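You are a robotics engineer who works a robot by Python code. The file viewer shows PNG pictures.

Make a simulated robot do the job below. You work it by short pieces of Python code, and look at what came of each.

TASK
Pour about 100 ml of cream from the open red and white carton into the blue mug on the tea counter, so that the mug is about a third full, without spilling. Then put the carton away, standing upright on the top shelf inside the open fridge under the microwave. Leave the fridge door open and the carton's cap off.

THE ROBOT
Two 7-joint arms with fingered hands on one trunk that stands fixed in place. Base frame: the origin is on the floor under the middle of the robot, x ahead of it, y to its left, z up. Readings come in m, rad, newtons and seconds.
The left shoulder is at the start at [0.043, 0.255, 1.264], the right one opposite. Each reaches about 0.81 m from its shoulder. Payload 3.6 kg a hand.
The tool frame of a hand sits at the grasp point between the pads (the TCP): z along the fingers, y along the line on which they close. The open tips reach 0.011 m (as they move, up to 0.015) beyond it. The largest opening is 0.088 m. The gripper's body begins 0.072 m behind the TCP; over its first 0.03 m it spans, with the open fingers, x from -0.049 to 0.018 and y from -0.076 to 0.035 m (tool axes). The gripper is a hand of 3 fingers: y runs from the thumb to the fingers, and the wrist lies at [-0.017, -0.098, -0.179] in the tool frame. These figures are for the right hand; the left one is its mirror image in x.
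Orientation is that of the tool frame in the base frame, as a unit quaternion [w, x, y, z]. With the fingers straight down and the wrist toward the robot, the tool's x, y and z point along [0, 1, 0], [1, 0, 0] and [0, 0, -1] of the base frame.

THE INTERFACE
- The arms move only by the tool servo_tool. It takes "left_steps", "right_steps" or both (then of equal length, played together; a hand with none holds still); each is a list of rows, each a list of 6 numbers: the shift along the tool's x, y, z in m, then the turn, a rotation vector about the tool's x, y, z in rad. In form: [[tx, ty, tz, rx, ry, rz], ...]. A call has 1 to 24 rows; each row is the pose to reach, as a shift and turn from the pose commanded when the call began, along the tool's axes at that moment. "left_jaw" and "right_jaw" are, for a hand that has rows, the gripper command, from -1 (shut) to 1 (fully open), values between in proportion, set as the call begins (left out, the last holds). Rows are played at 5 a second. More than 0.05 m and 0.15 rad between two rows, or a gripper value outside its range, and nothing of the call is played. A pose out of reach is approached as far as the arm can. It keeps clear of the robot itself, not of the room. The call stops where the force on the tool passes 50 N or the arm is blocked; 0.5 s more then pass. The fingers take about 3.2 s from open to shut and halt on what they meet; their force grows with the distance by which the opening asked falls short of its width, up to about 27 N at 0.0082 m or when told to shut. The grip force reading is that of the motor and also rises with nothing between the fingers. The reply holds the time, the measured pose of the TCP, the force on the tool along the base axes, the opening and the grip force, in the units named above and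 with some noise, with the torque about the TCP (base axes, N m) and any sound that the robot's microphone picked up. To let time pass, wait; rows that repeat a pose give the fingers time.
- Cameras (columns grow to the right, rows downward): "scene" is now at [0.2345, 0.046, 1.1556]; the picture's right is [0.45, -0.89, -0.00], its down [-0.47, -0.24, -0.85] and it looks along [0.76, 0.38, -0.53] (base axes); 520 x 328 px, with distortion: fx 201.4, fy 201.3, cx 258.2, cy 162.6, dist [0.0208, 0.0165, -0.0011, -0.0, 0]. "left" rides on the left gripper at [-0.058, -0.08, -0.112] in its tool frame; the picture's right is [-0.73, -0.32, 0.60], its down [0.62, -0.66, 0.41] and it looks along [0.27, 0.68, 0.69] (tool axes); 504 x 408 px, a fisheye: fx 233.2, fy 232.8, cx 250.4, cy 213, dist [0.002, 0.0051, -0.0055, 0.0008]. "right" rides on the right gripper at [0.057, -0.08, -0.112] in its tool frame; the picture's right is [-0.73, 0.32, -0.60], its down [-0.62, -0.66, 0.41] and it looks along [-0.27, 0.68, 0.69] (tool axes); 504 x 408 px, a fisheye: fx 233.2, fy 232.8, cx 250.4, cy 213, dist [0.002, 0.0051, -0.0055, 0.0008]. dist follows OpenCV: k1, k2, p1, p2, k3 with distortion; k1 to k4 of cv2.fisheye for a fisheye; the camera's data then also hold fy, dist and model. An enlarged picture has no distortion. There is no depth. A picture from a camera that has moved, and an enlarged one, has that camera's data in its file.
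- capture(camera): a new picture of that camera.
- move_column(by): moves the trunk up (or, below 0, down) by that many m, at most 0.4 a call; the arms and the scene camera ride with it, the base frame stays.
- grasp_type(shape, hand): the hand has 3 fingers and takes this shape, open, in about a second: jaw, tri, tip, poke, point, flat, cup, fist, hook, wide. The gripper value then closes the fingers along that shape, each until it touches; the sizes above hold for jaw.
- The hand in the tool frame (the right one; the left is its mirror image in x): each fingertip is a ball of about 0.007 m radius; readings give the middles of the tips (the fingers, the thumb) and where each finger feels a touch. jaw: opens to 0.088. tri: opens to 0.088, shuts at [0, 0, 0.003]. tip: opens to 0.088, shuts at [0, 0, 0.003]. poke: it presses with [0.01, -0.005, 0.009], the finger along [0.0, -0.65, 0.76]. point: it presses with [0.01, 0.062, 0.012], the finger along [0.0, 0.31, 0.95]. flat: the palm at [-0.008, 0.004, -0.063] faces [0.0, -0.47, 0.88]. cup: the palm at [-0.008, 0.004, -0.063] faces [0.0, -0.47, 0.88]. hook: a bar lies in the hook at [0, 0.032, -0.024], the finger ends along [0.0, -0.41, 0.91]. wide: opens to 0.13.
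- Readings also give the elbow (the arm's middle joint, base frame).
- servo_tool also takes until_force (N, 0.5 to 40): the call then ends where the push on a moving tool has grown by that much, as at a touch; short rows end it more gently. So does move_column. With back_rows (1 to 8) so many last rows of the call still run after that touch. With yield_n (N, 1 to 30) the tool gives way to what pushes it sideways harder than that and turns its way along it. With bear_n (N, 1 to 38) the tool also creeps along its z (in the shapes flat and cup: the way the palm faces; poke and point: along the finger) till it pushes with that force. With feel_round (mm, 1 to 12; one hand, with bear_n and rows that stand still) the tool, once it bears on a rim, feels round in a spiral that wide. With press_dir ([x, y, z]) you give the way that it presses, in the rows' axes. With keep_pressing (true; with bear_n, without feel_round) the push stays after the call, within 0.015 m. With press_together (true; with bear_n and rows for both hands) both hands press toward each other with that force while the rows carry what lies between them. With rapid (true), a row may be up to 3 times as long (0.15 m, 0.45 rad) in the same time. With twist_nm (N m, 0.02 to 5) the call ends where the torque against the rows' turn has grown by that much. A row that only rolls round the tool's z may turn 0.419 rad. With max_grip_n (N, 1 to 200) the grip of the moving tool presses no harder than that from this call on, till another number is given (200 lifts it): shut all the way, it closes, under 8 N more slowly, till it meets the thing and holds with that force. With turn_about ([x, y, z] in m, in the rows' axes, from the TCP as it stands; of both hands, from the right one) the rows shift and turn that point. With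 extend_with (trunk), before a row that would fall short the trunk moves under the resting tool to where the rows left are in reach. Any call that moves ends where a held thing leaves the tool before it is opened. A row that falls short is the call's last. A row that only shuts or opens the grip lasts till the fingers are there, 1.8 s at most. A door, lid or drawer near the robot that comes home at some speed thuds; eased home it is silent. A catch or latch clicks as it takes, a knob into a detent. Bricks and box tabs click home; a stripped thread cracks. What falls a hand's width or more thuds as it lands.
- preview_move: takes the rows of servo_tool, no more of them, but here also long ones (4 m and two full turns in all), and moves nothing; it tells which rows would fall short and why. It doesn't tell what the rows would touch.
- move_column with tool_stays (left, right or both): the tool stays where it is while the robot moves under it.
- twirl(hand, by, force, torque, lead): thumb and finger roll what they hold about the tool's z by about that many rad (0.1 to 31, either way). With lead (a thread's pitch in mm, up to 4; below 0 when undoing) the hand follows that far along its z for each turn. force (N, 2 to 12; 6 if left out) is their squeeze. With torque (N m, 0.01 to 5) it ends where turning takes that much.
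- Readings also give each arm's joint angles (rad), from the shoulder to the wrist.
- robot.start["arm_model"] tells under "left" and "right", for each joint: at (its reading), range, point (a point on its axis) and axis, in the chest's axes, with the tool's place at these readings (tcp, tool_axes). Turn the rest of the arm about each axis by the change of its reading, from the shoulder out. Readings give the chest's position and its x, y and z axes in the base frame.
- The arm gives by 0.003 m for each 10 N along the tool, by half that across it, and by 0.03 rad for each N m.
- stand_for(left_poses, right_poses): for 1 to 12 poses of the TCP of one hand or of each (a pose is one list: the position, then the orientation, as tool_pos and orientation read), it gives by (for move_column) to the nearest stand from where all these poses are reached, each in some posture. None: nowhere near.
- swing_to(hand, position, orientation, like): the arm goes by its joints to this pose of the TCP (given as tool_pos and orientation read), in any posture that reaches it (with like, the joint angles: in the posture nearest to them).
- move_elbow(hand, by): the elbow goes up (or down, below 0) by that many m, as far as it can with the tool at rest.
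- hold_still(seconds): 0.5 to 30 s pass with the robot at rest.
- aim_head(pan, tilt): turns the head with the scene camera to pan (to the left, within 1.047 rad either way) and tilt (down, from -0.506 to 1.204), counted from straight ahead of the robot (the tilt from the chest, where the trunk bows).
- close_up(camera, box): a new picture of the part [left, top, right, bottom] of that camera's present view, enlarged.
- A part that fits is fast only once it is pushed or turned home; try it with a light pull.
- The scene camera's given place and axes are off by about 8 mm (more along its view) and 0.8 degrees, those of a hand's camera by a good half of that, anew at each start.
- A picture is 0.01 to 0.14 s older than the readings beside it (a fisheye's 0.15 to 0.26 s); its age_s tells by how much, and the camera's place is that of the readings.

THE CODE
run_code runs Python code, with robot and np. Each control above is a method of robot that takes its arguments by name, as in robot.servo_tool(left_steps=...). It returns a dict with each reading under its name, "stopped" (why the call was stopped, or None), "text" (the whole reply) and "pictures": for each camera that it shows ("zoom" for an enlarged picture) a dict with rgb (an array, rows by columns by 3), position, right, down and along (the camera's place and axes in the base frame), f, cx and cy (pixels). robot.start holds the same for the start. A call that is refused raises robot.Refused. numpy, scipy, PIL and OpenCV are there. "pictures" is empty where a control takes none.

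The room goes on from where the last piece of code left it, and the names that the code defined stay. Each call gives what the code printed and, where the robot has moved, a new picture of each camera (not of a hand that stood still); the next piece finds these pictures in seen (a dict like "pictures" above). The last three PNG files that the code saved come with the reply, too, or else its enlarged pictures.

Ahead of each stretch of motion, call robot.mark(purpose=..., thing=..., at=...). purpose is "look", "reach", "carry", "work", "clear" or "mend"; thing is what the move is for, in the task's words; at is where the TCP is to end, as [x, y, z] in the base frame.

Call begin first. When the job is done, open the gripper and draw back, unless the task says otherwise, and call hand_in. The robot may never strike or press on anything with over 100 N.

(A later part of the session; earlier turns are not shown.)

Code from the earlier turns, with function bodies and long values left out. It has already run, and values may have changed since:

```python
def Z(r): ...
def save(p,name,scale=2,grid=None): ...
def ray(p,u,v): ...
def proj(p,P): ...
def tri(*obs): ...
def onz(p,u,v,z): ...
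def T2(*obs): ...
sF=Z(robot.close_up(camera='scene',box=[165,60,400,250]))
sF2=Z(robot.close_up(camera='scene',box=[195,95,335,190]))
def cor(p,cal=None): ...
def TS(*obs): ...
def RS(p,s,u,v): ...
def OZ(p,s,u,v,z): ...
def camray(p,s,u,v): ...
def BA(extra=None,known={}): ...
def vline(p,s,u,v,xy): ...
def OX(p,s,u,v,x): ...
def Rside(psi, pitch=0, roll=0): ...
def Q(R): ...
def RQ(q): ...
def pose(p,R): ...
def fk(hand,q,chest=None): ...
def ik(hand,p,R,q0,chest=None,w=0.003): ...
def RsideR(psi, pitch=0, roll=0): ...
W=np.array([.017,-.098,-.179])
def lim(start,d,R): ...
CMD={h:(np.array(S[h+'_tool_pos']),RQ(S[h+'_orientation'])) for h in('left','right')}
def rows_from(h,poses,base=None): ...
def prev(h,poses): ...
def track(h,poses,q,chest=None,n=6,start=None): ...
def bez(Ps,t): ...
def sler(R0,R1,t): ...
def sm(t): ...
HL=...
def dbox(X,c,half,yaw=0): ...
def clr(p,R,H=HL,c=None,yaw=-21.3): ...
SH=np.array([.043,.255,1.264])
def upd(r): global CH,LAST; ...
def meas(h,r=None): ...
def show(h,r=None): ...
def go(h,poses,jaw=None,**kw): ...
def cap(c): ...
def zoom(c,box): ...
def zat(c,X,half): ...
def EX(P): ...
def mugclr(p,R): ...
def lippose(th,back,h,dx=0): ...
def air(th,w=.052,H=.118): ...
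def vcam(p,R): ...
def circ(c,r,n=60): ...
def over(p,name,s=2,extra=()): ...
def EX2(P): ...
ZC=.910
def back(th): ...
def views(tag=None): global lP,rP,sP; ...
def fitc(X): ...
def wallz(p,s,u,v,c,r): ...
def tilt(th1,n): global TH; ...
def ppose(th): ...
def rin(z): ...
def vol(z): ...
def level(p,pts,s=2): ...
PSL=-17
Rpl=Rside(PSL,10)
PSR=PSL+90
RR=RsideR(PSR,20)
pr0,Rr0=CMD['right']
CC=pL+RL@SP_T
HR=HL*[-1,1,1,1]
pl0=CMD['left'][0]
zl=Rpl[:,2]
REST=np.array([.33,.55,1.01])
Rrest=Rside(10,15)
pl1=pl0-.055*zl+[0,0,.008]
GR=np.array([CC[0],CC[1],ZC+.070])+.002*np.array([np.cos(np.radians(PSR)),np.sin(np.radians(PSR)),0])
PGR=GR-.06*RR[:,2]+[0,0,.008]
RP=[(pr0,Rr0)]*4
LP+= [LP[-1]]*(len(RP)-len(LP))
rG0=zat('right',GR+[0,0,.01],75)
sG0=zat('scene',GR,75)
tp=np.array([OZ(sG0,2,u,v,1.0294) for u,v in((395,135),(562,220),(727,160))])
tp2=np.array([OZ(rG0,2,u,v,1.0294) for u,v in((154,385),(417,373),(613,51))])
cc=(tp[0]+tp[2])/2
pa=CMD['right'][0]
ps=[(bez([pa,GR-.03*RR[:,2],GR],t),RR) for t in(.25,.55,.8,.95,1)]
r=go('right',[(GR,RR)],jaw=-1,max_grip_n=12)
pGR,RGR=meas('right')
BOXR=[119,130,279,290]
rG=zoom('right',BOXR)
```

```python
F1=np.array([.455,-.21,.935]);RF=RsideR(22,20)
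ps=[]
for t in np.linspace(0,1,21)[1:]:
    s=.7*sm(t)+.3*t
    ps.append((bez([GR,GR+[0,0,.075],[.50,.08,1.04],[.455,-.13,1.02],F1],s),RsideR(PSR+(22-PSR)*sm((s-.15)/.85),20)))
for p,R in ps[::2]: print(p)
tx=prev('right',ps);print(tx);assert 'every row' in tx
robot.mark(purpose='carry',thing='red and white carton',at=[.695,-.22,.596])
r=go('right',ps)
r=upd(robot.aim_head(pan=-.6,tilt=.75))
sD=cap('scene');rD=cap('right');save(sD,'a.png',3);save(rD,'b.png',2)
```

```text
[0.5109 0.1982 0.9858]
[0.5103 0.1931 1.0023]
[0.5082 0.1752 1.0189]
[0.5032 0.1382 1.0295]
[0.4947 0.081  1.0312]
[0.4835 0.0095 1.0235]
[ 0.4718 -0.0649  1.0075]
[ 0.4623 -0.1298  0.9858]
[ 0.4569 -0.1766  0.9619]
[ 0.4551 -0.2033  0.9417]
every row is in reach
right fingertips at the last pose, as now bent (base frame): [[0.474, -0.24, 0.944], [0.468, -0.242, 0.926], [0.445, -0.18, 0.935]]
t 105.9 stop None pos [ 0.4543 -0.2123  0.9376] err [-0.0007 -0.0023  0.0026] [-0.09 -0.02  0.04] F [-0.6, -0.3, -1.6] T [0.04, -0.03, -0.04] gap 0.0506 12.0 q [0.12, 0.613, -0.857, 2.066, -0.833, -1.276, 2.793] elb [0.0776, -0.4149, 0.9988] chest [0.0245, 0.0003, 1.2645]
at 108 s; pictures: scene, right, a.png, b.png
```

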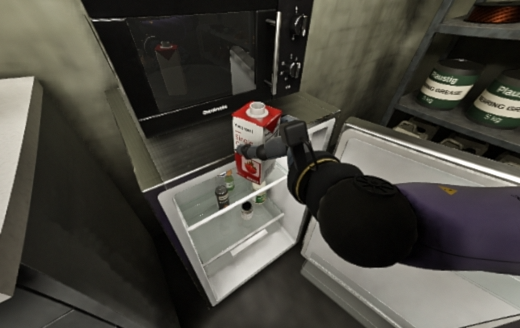

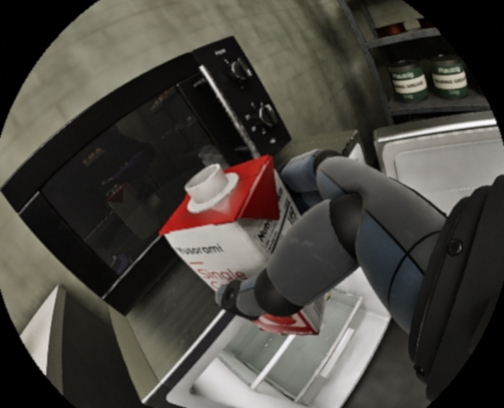

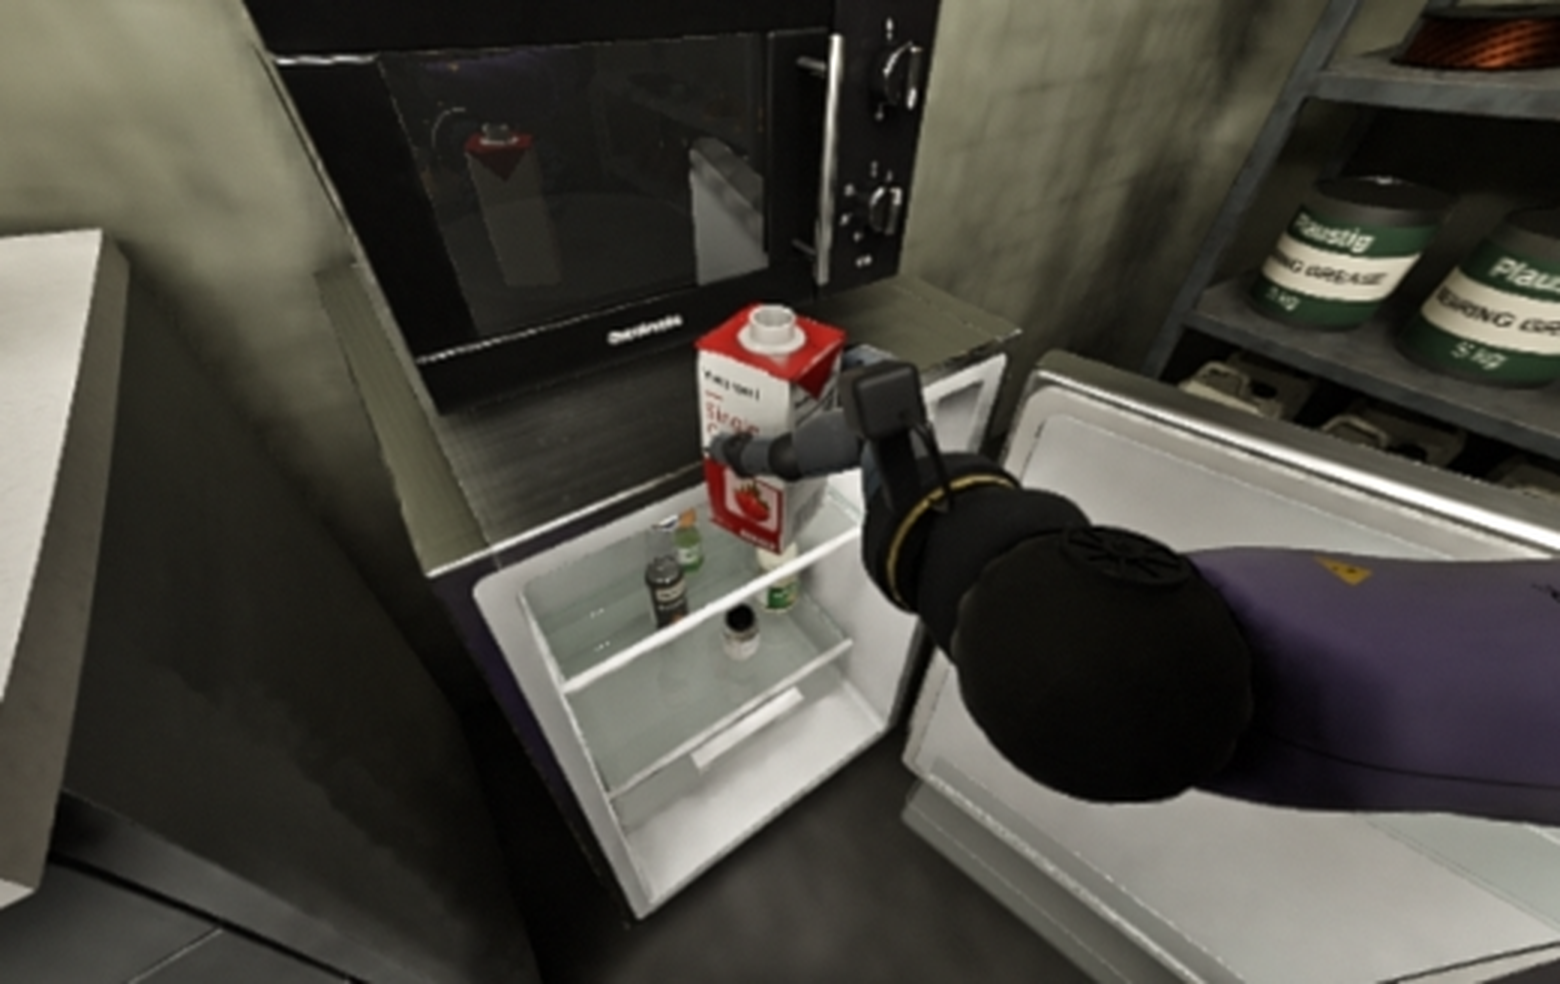

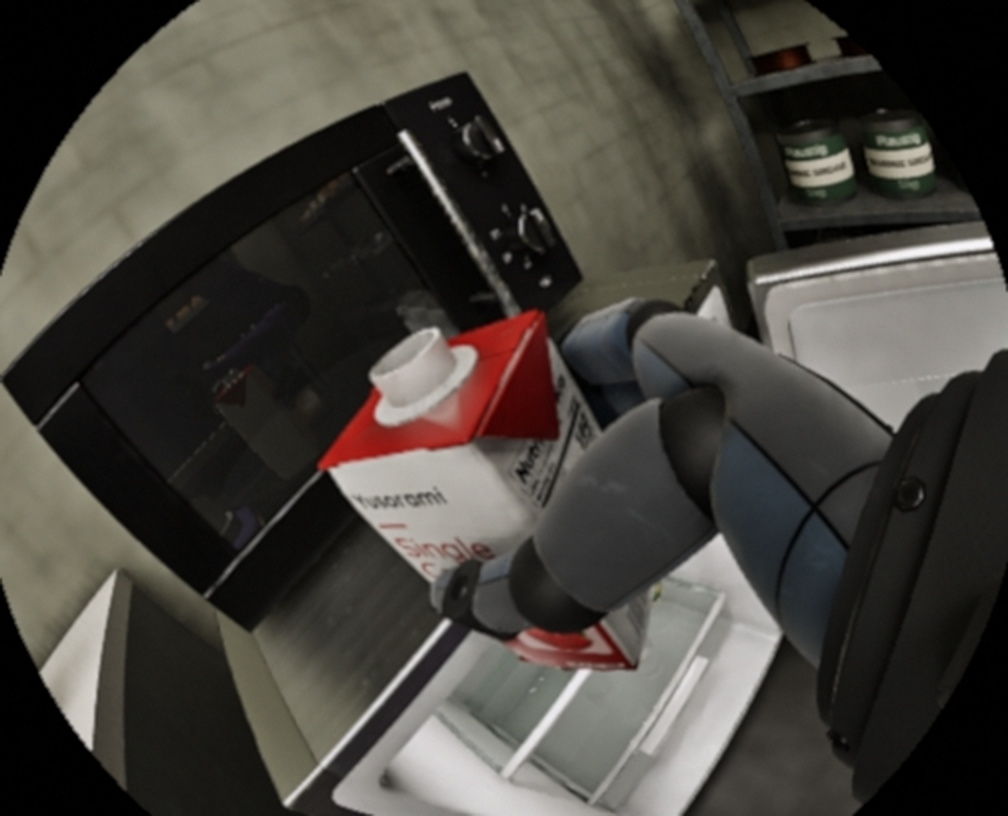

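```python
print('fTL',TS((sD,3,430,576),(rD,2,288,803)),'fTR',TS((sD,3,1020,329),(rD,2,714,262)),'door',TS((sD,3,1033,372),(rD,2,752,281)))
print('front',OZ(sD,3,430,576,.848),OZ(sD,3,700,474,.848),OZ(sD,3,1020,329,.848))
a=OZ(sD,3,1033,372,.848);b=OZ(sD,3,1555,538,.848);print('door top',a,b)
n=np.cross(b-a,[0,0,1]);n/=np.linalg.norm(n);n*=np.sign(n[1])
for nm,uv,offs in(('bin top at door',(1315,362),(0,)),('bin front',(1163,530),(.06,.09))):
    o,d=RS(sF,3,*uv)
    for off in offs: print(nm,o+d*((a+n*off-o)@n)/(d@n))
print('shelf L',TS((sD,3,566,689),(rD,2,506,775)))
for psi in(15,22): print(robot.stand_for(right_poses=[pose([.70,-.22,.595],RsideR(psi,20)),pose([.455,-.21,.635],RsideR(psi,20))],left_poses=None)['text'])
```

```text
fTL (array([ 0.5414, -0.0249,  0.8432]), [0.0021, 0.0021]) fTR (array([ 0.5306, -0.5566,  0.8541]), [0.0011, 0.0011]) door (array([ 0.4761, -0.5047,  0.8548]), [0.0033, 0.0033])
front [ 0.5333 -0.0256  0.848 ] [ 0.524  -0.2016  0.848 ] [ 0.5355 -0.5661  0.848 ]
door top [ 0.4779 -0.511   0.848 ] [ 0.176  -0.6027  0.848 ]
bin top at door [ 0.4261 -0.5268  0.7217]
bin front [ 0.416  -0.4671  0.6196]
bin front [ 0.4039 -0.4394  0.6511]
shelf L (array([ 0.6514, -0.0722,  0.5004]), [0.0013, 0.0013])
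by: -0.3
by: -0.3
at 108 s; pictures: scene
```

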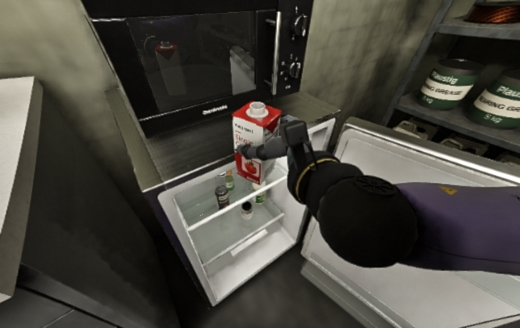

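```python
r=upd(robot.move_column(by=-.3));print(r['text'])
```

```text
time_s: 112.0
left_tool_pos: [0.3276, 0.5484, 0.7126]
left_orientation: [0.604, -0.069, 0.792, 0.056]
left_wrist_force: [-1.0, -0.9, -0.2]
left_wrist_torque: [0.04, -0.02, 0.0]
left_finger_gap: 0.0855
left_gripper_force: 0.1
left_shape: jaw
left_fingertips: [[-0.0098, 0.0486, 0.0039], [0.0099, 0.0492, 0.0037], [0.0003, -0.0504, 0.0022]]
left_joint angles: [-0.66, 0.131, 0.672, 2.405, -0.576, -0.548, 2.662]
left_elbow: [-0.0989, 0.3119, 0.7727]
right_tool_pos: [0.4541, -0.2118, 0.637]
right_orientation: [-0.109, 0.806, 0.157, 0.561]
right_wrist_force: [0.4, 0.1, -2.8]
right_wrist_torque: [-0.04, -0.02, 0.03]
right_finger_gap: 0.0498
right_gripper_force: 11.7
right_shape: jaw
right_fingertips: [[0.0102, 0.0326, 0.0035], [-0.0099, 0.033, 0.0037], [-0.001, -0.0323, 0.0013]]
right_touch: [[0.0094, 0.0286, 0.0042], [-0.0097, 0.029, 0.0029], [-0.0006, -0.0259, 0.0023]]
right_joint angles: [0.082, 0.668, -0.859, 2.292, -1.077, -1.339, 2.819]
right_elbow: [0.099, -0.4314, 0.7025]
trunk travel left (down, up): [-0.107, 0.651]
chest position: [0.1314, 0.0004, 0.9644]
chest axes: [[0.9418, 0.0, -0.3362], [0.0, 1.0, -0.0001], [0.3362, 0.0, 0.9418]]
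head pan, tilt: [-0.6, 0.75]
at 112 s; pictures: scene, right, left
```

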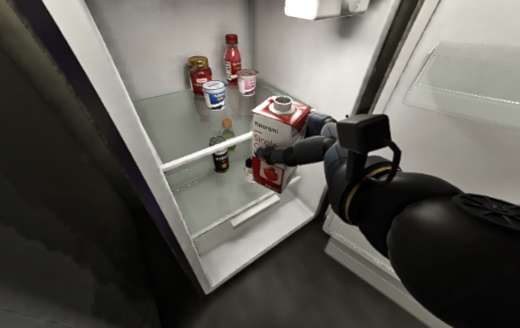

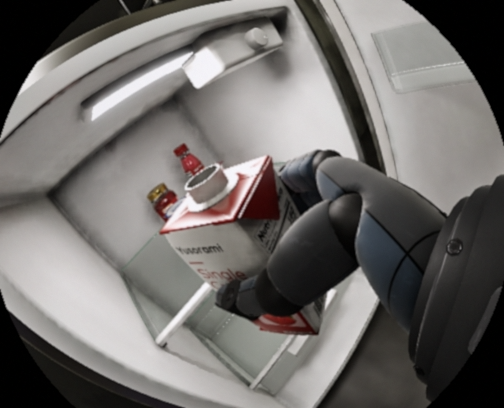

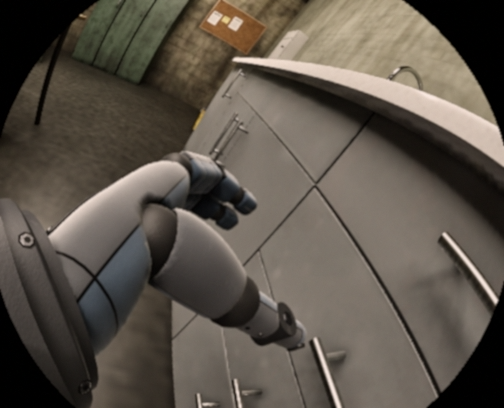

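```python
CMD['right']=(F1-[0,0,.3],RF);CMD['left']=(REST-[0,0,.3],Rrest)
sS=zoom('scene',[120,60,320,190]);rS=zoom('right',[110,230,240,360])
save(sS,'a.png',3);save(rS,'b.png',2)
```

```text
at 112 s; pictures: a.png, b.png
```

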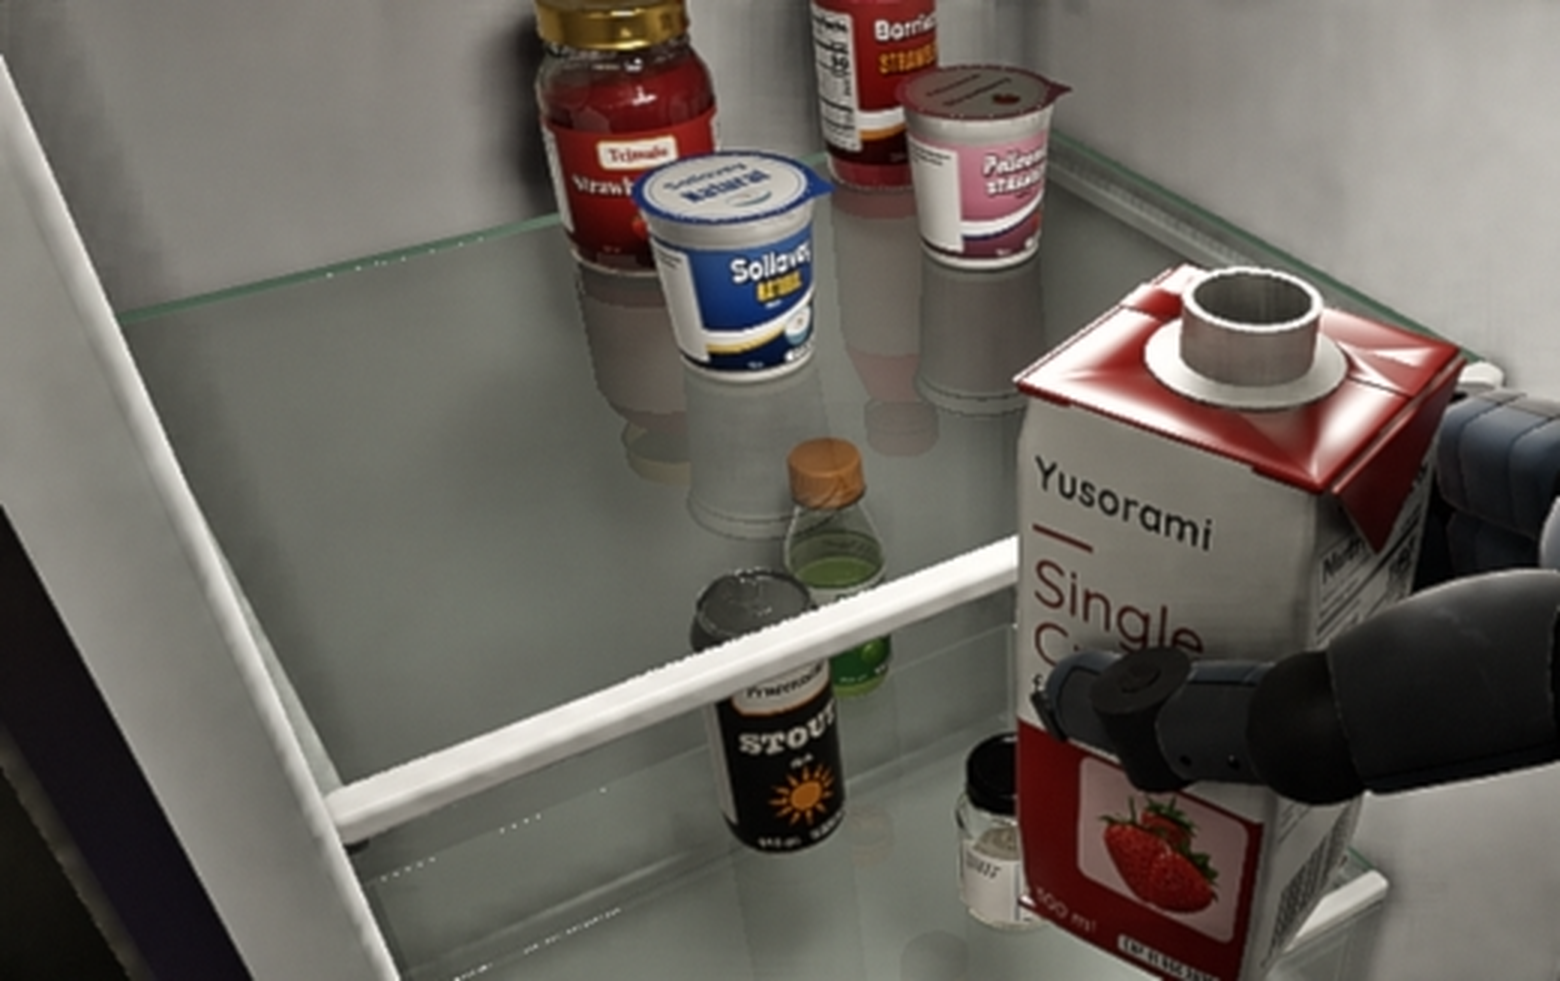

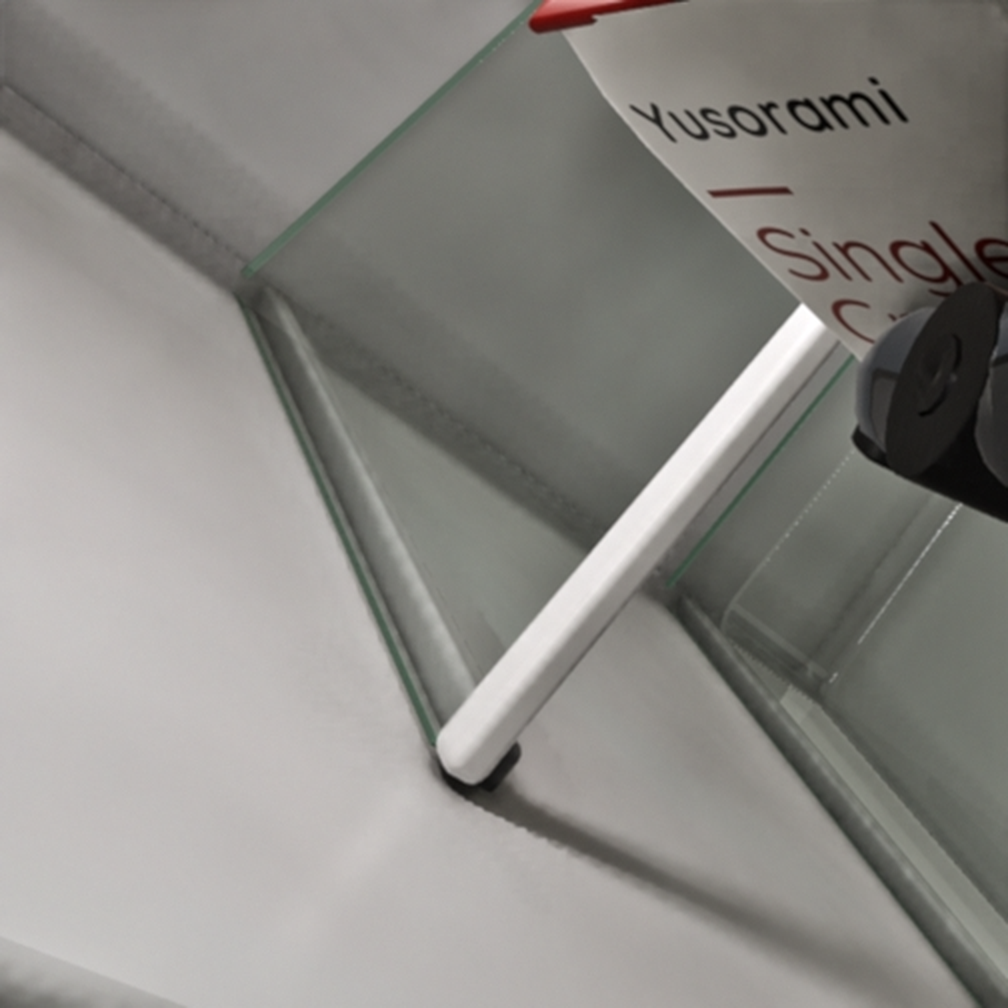

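```python
print('pot front',TS((sS,3,748,381),(sF2,3,590,345)),'pink',TS((sS,3,985,269),(sF2,3,848,198)))
print('strip R',TS((sS,3,1498,372),(sF2,3,1322,397)))
print('strip L',TS((sS,3,335,815),(rS,2,455,762),(sF2,3,245,812)),TS((rS,2,455,762),(rD,2,506,775)))
def plane(p,s,a,b):
    o,d1=RS(p,s,*a);_,d2=RS(p,s,*b);n=np.cross(d1,d2);return n/np.linalg.norm(n),o
pls=[plane(sS,3,(330,793),(1016,535)),plane(sF2,3,(243,793),(1310,388)),plane(rS,2,(440,735),(803,305))]
for y in(-.12,-.22,-.32):
  for idx in([0,1],[1,2]):
    print('strip rear top edge',y,np.linalg.solve(np.array([pls[i][0][[0,2]] for i in idx]),[pls[i][0]@pls[i][1]-pls[i][0][1]*y for i in idx]))
pn,Rn=meas('right');SPR=RGR.T@(np.array([.5103,.1962,1.0411])-pGR);print('spout pred',(proj(cor(sS),pn+Rn@SPR)+.5)*3,'seen 1252,298')
print('up',Rn@RGR.T@[0,0,1])
for x in(.70,.72): print(prev('right',[(np.array([.58,-.2,.63]),RF),(np.array([x,-.2,.615]),RF),(np.array([x,-.2,.575]),RF)]))
```

```text
pot front (array([ 0.7919, -0.2706,  0.5137]), [0.0011, 0.0011]) pink (array([ 0.8305, -0.4073,  0.5101]), [0.0037, 0.0037])
strip R (array([ 0.6437, -0.5272,  0.5074]), [0.0007, 0.0007])
strip L (array([ 0.6382, -0.0721,  0.5139]), [0.0024, 0.0008, 0.0021]) (array([ 0.6476, -0.0713,  0.5084]), [0.0018, 0.0018])
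strip rear top edge -0.12 [0.6459 0.5141]
strip rear top edge -0.12 [0.6412 0.5207]
strip rear top edge -0.22 [0.646 0.514]
strip rear top edge -0.22 [0.6414 0.5205]
strip rear top edge -0.32 [0.646  0.5139]
strip rear top edge -0.32 [0.6415 0.5204]
spout pred [[1253.4134  286.1961]] seen 1252,298
up [0.0019 0.0015 1.    ]
every row is in reach
right fingertips at the last pose, as now bent (base frame): [[0.719, -0.228, 0.585], [0.712, -0.231, 0.566], [0.689, -0.17, 0.576]]
every row is in reach
right fingertips at the last pose, as now bent (base frame): [[0.739, -0.228, 0.585], [0.732, -0.231, 0.566], [0.709, -0.17, 0.576]]
at 112 s; pictures: scene
```

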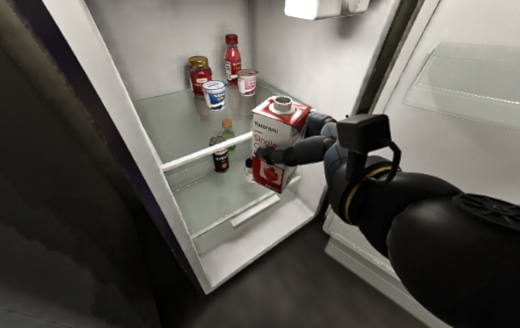

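```python
pa=CMD['right'][0];SHP=np.array([.715,-.195,.600])
ps=[(bez([pa,[.58,-.20,.635],[.705,-.195,.635],SHP],.75*sm(t)+.25*t),RF) for t in np.linspace(0,1,16)[1:]]
robot.mark(purpose='carry',thing='red and white carton',at=[.715,-.195,.584])
r=go('right',ps)
sT=zat('scene',SHP,75);rT=zoom('right',BOXR);save(sT,'a.png');save(rT,'b.png',1)
```

```text
t 116.0 stop None pos [ 0.7137 -0.1969  0.6   ] err [-0.0013 -0.0019  0.    ] [-0.15  0.29  0.03] F [-1.0, 1.0, -1.6] T [0.01, -0.04, -0.01] gap 0.0498 12.0 q [0.693, 0.298, -0.707, 1.459, -0.789, -0.939, 2.737] elb [0.2738, -0.3295, 0.6823] chest [0.1323, 0.0005, 0.9643]
at 116 s; pictures: scene, right, a.png, b.png
```

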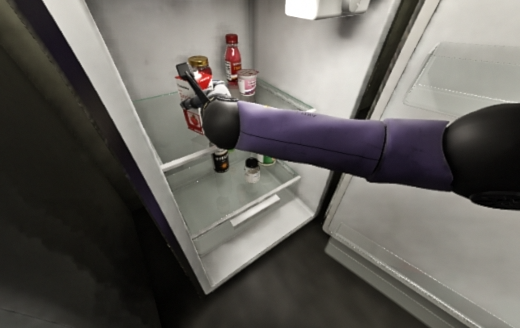

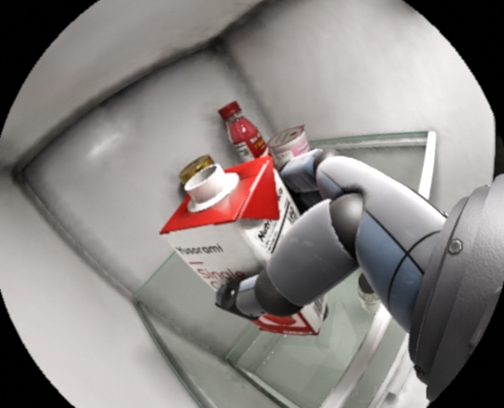

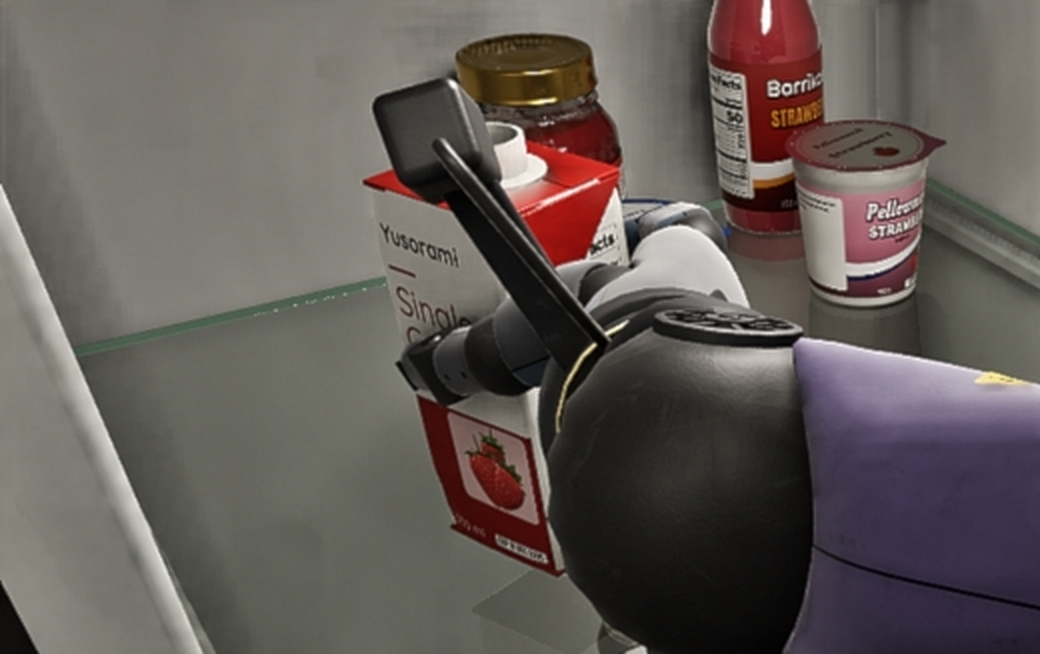

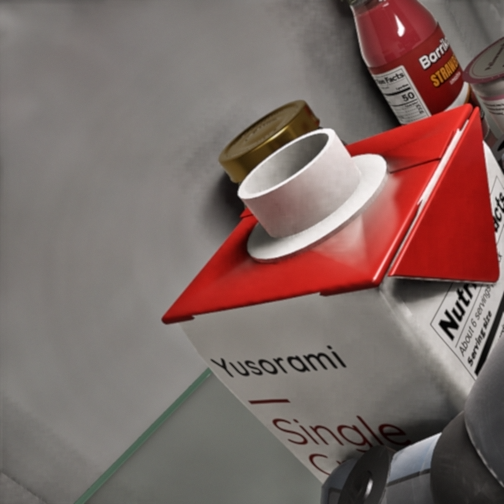

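```python
pn,Rn=meas('right');c1=OZ(sT,2,451,527,pn[2]-.0705);c2=vline(sT,2,472,609,c1[:2]);gap=(c1[2]-c2[2])/2;print(c1,c2,gap)
assert .005<gap<.03
ds=list(np.linspace(0,gap-.003,5)[1:])+[gap-.0015,gap,gap+.001,gap+.002]
r=go('right',[(SHP-[0,0,d],RF) for d in ds],until_force=2.5)
r=upd(robot.hold_still(seconds=.6));print(r['right_mean force'])
sT2=zat('scene',SHP,75);save(sT2,'a.png')
```

```text
[ 0.7259 -0.1613  0.5295] [ 0.726  -0.1612  0.494 ] 0.01774369436798759
t 118.1 stop stopped in row 8 (right hand): the force on the tool changed by as much as was asked; the commanded pose now lies on the row's line, as far along as the tool got pos [ 0.7149 -0.1952  0.5857] err [-0.0001 -0.0002  0.0054] [-0.15  0.29  0.03] F [0.4, 0.7, -0.5] T [-0.03, -0.01, -0.02] gap 0.0494 11.6 q [0.665, 0.248, -0.653, 1.393, -0.862, -0.874, 2.754] elb [0.2675, -0.3131, 0.6757] chest [0.1321, 0.0006, 0.9644]
[-0.38, 0.58, -0.61]
at 119 s; pictures: scene, right, a.png
```

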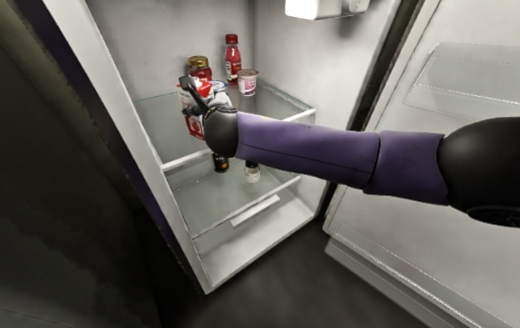

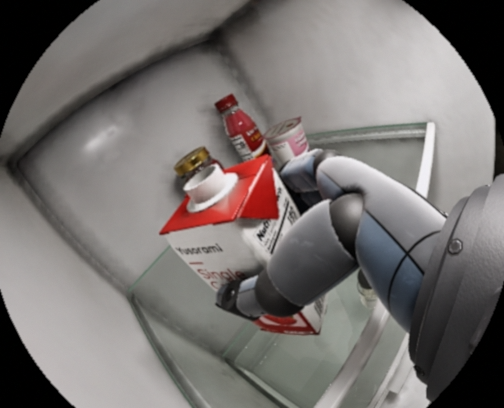

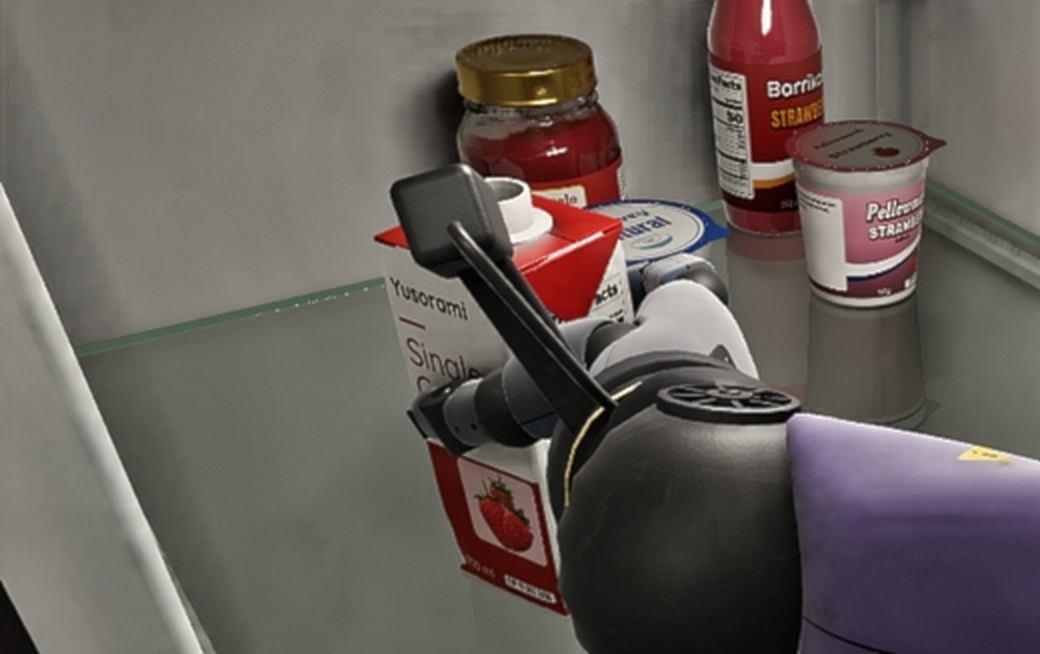

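```python
pa,Ra=CMD['right'];OUT=np.array([.46,-.22,.645])
robot.mark(purpose='clear',thing='red and white carton',at=[float(x) for x in OUT])
r=go('right',[(pa,Ra)],jaw=.9)
assert r['right_finger_gap']>.075
zz=Ra[:,2];p1=pa-.06*zz
ps=[(pa+(p1-pa)*s,Ra) for s in(.1,.33,.65,1)]+[(bez([p1,p1-.04*zz,OUT],t),Ra) for t in(.21,.38,.53,.66,.78,.88,.96,1)]
r=go('right',ps)
sE1=zoom('scene',[120,25,320,190]);rE1=zat('right',np.array([.715,-.195,.58]),60);save(sE1,'a.png');save(rE1,'b.png')
```

```text
t 119.8 stop None pos [ 0.7148 -0.1954  0.5859] err [-0.0001 -0.0002  0.0002] [0. 0. 0.] F [-0.4, -0.2, -0.2] T [-0.04, -0.01, -0.02] gap 0.0817 0.0 q [0.665, 0.25, -0.653, 1.395, -0.86, -0.874, 2.754] elb [0.2674, -0.3143, 0.6759] chest [0.132, 0.0006, 0.9644]
t 123.1 stop None pos [ 0.4593 -0.2216  0.6427] err [-0.0007 -0.0016 -0.0023] [0. 0. 0.] F [-0.4, -0.3, 0.9] T [0.04, 0.01, 0.03] gap 0.0818 0.0 q [-0.049, 0.583, -0.667, 2.309, -1.073, -1.185, 2.731] elb [0.0655, -0.4099, 0.6987] chest [0.1307, -0.0003, 0.9638]
at 123 s; pictures: scene, right, a.png, b.png
```

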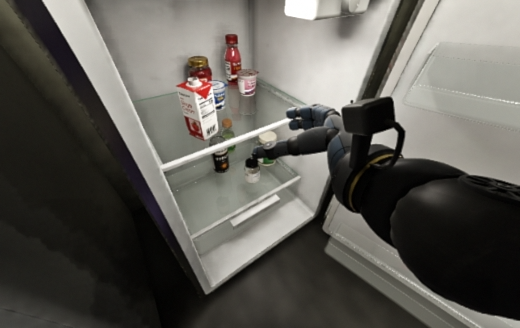

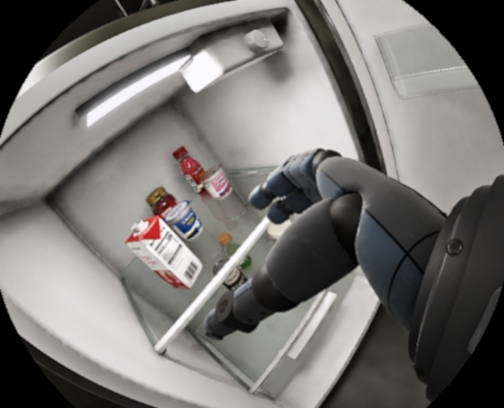

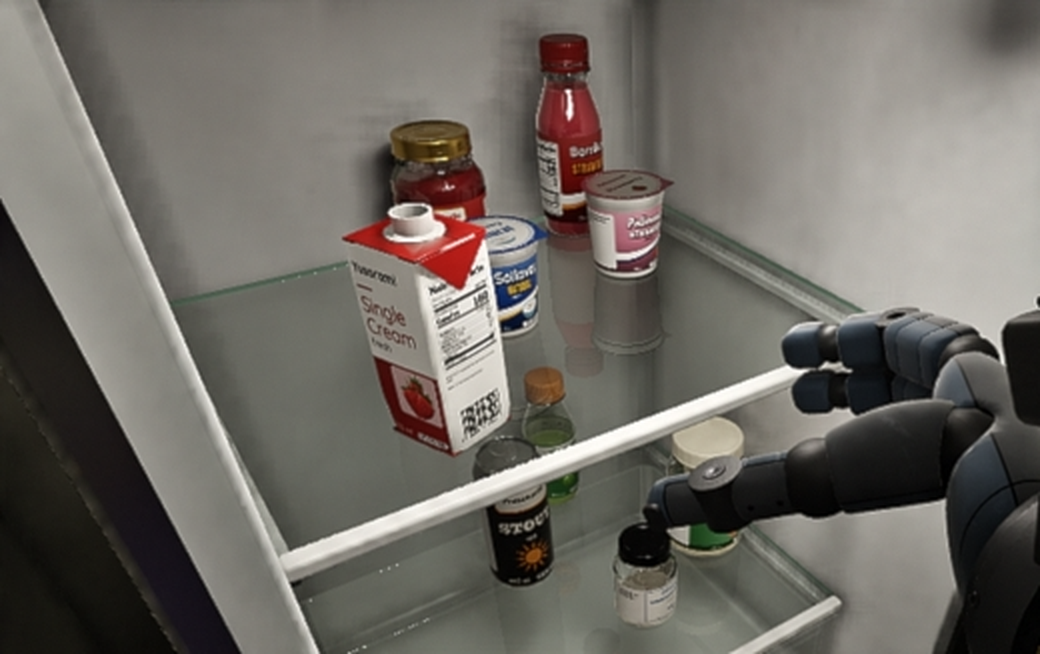

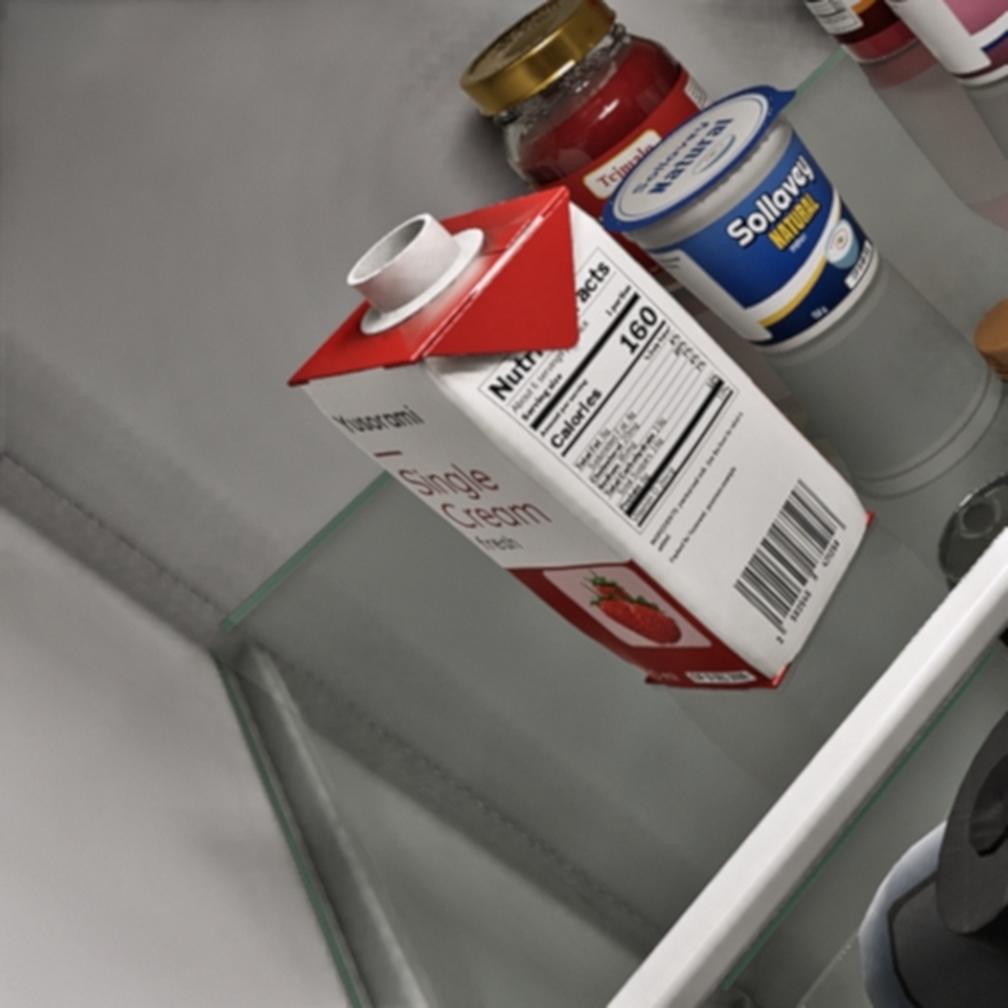

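Request:
hand_in()

```text
Handed in.
```

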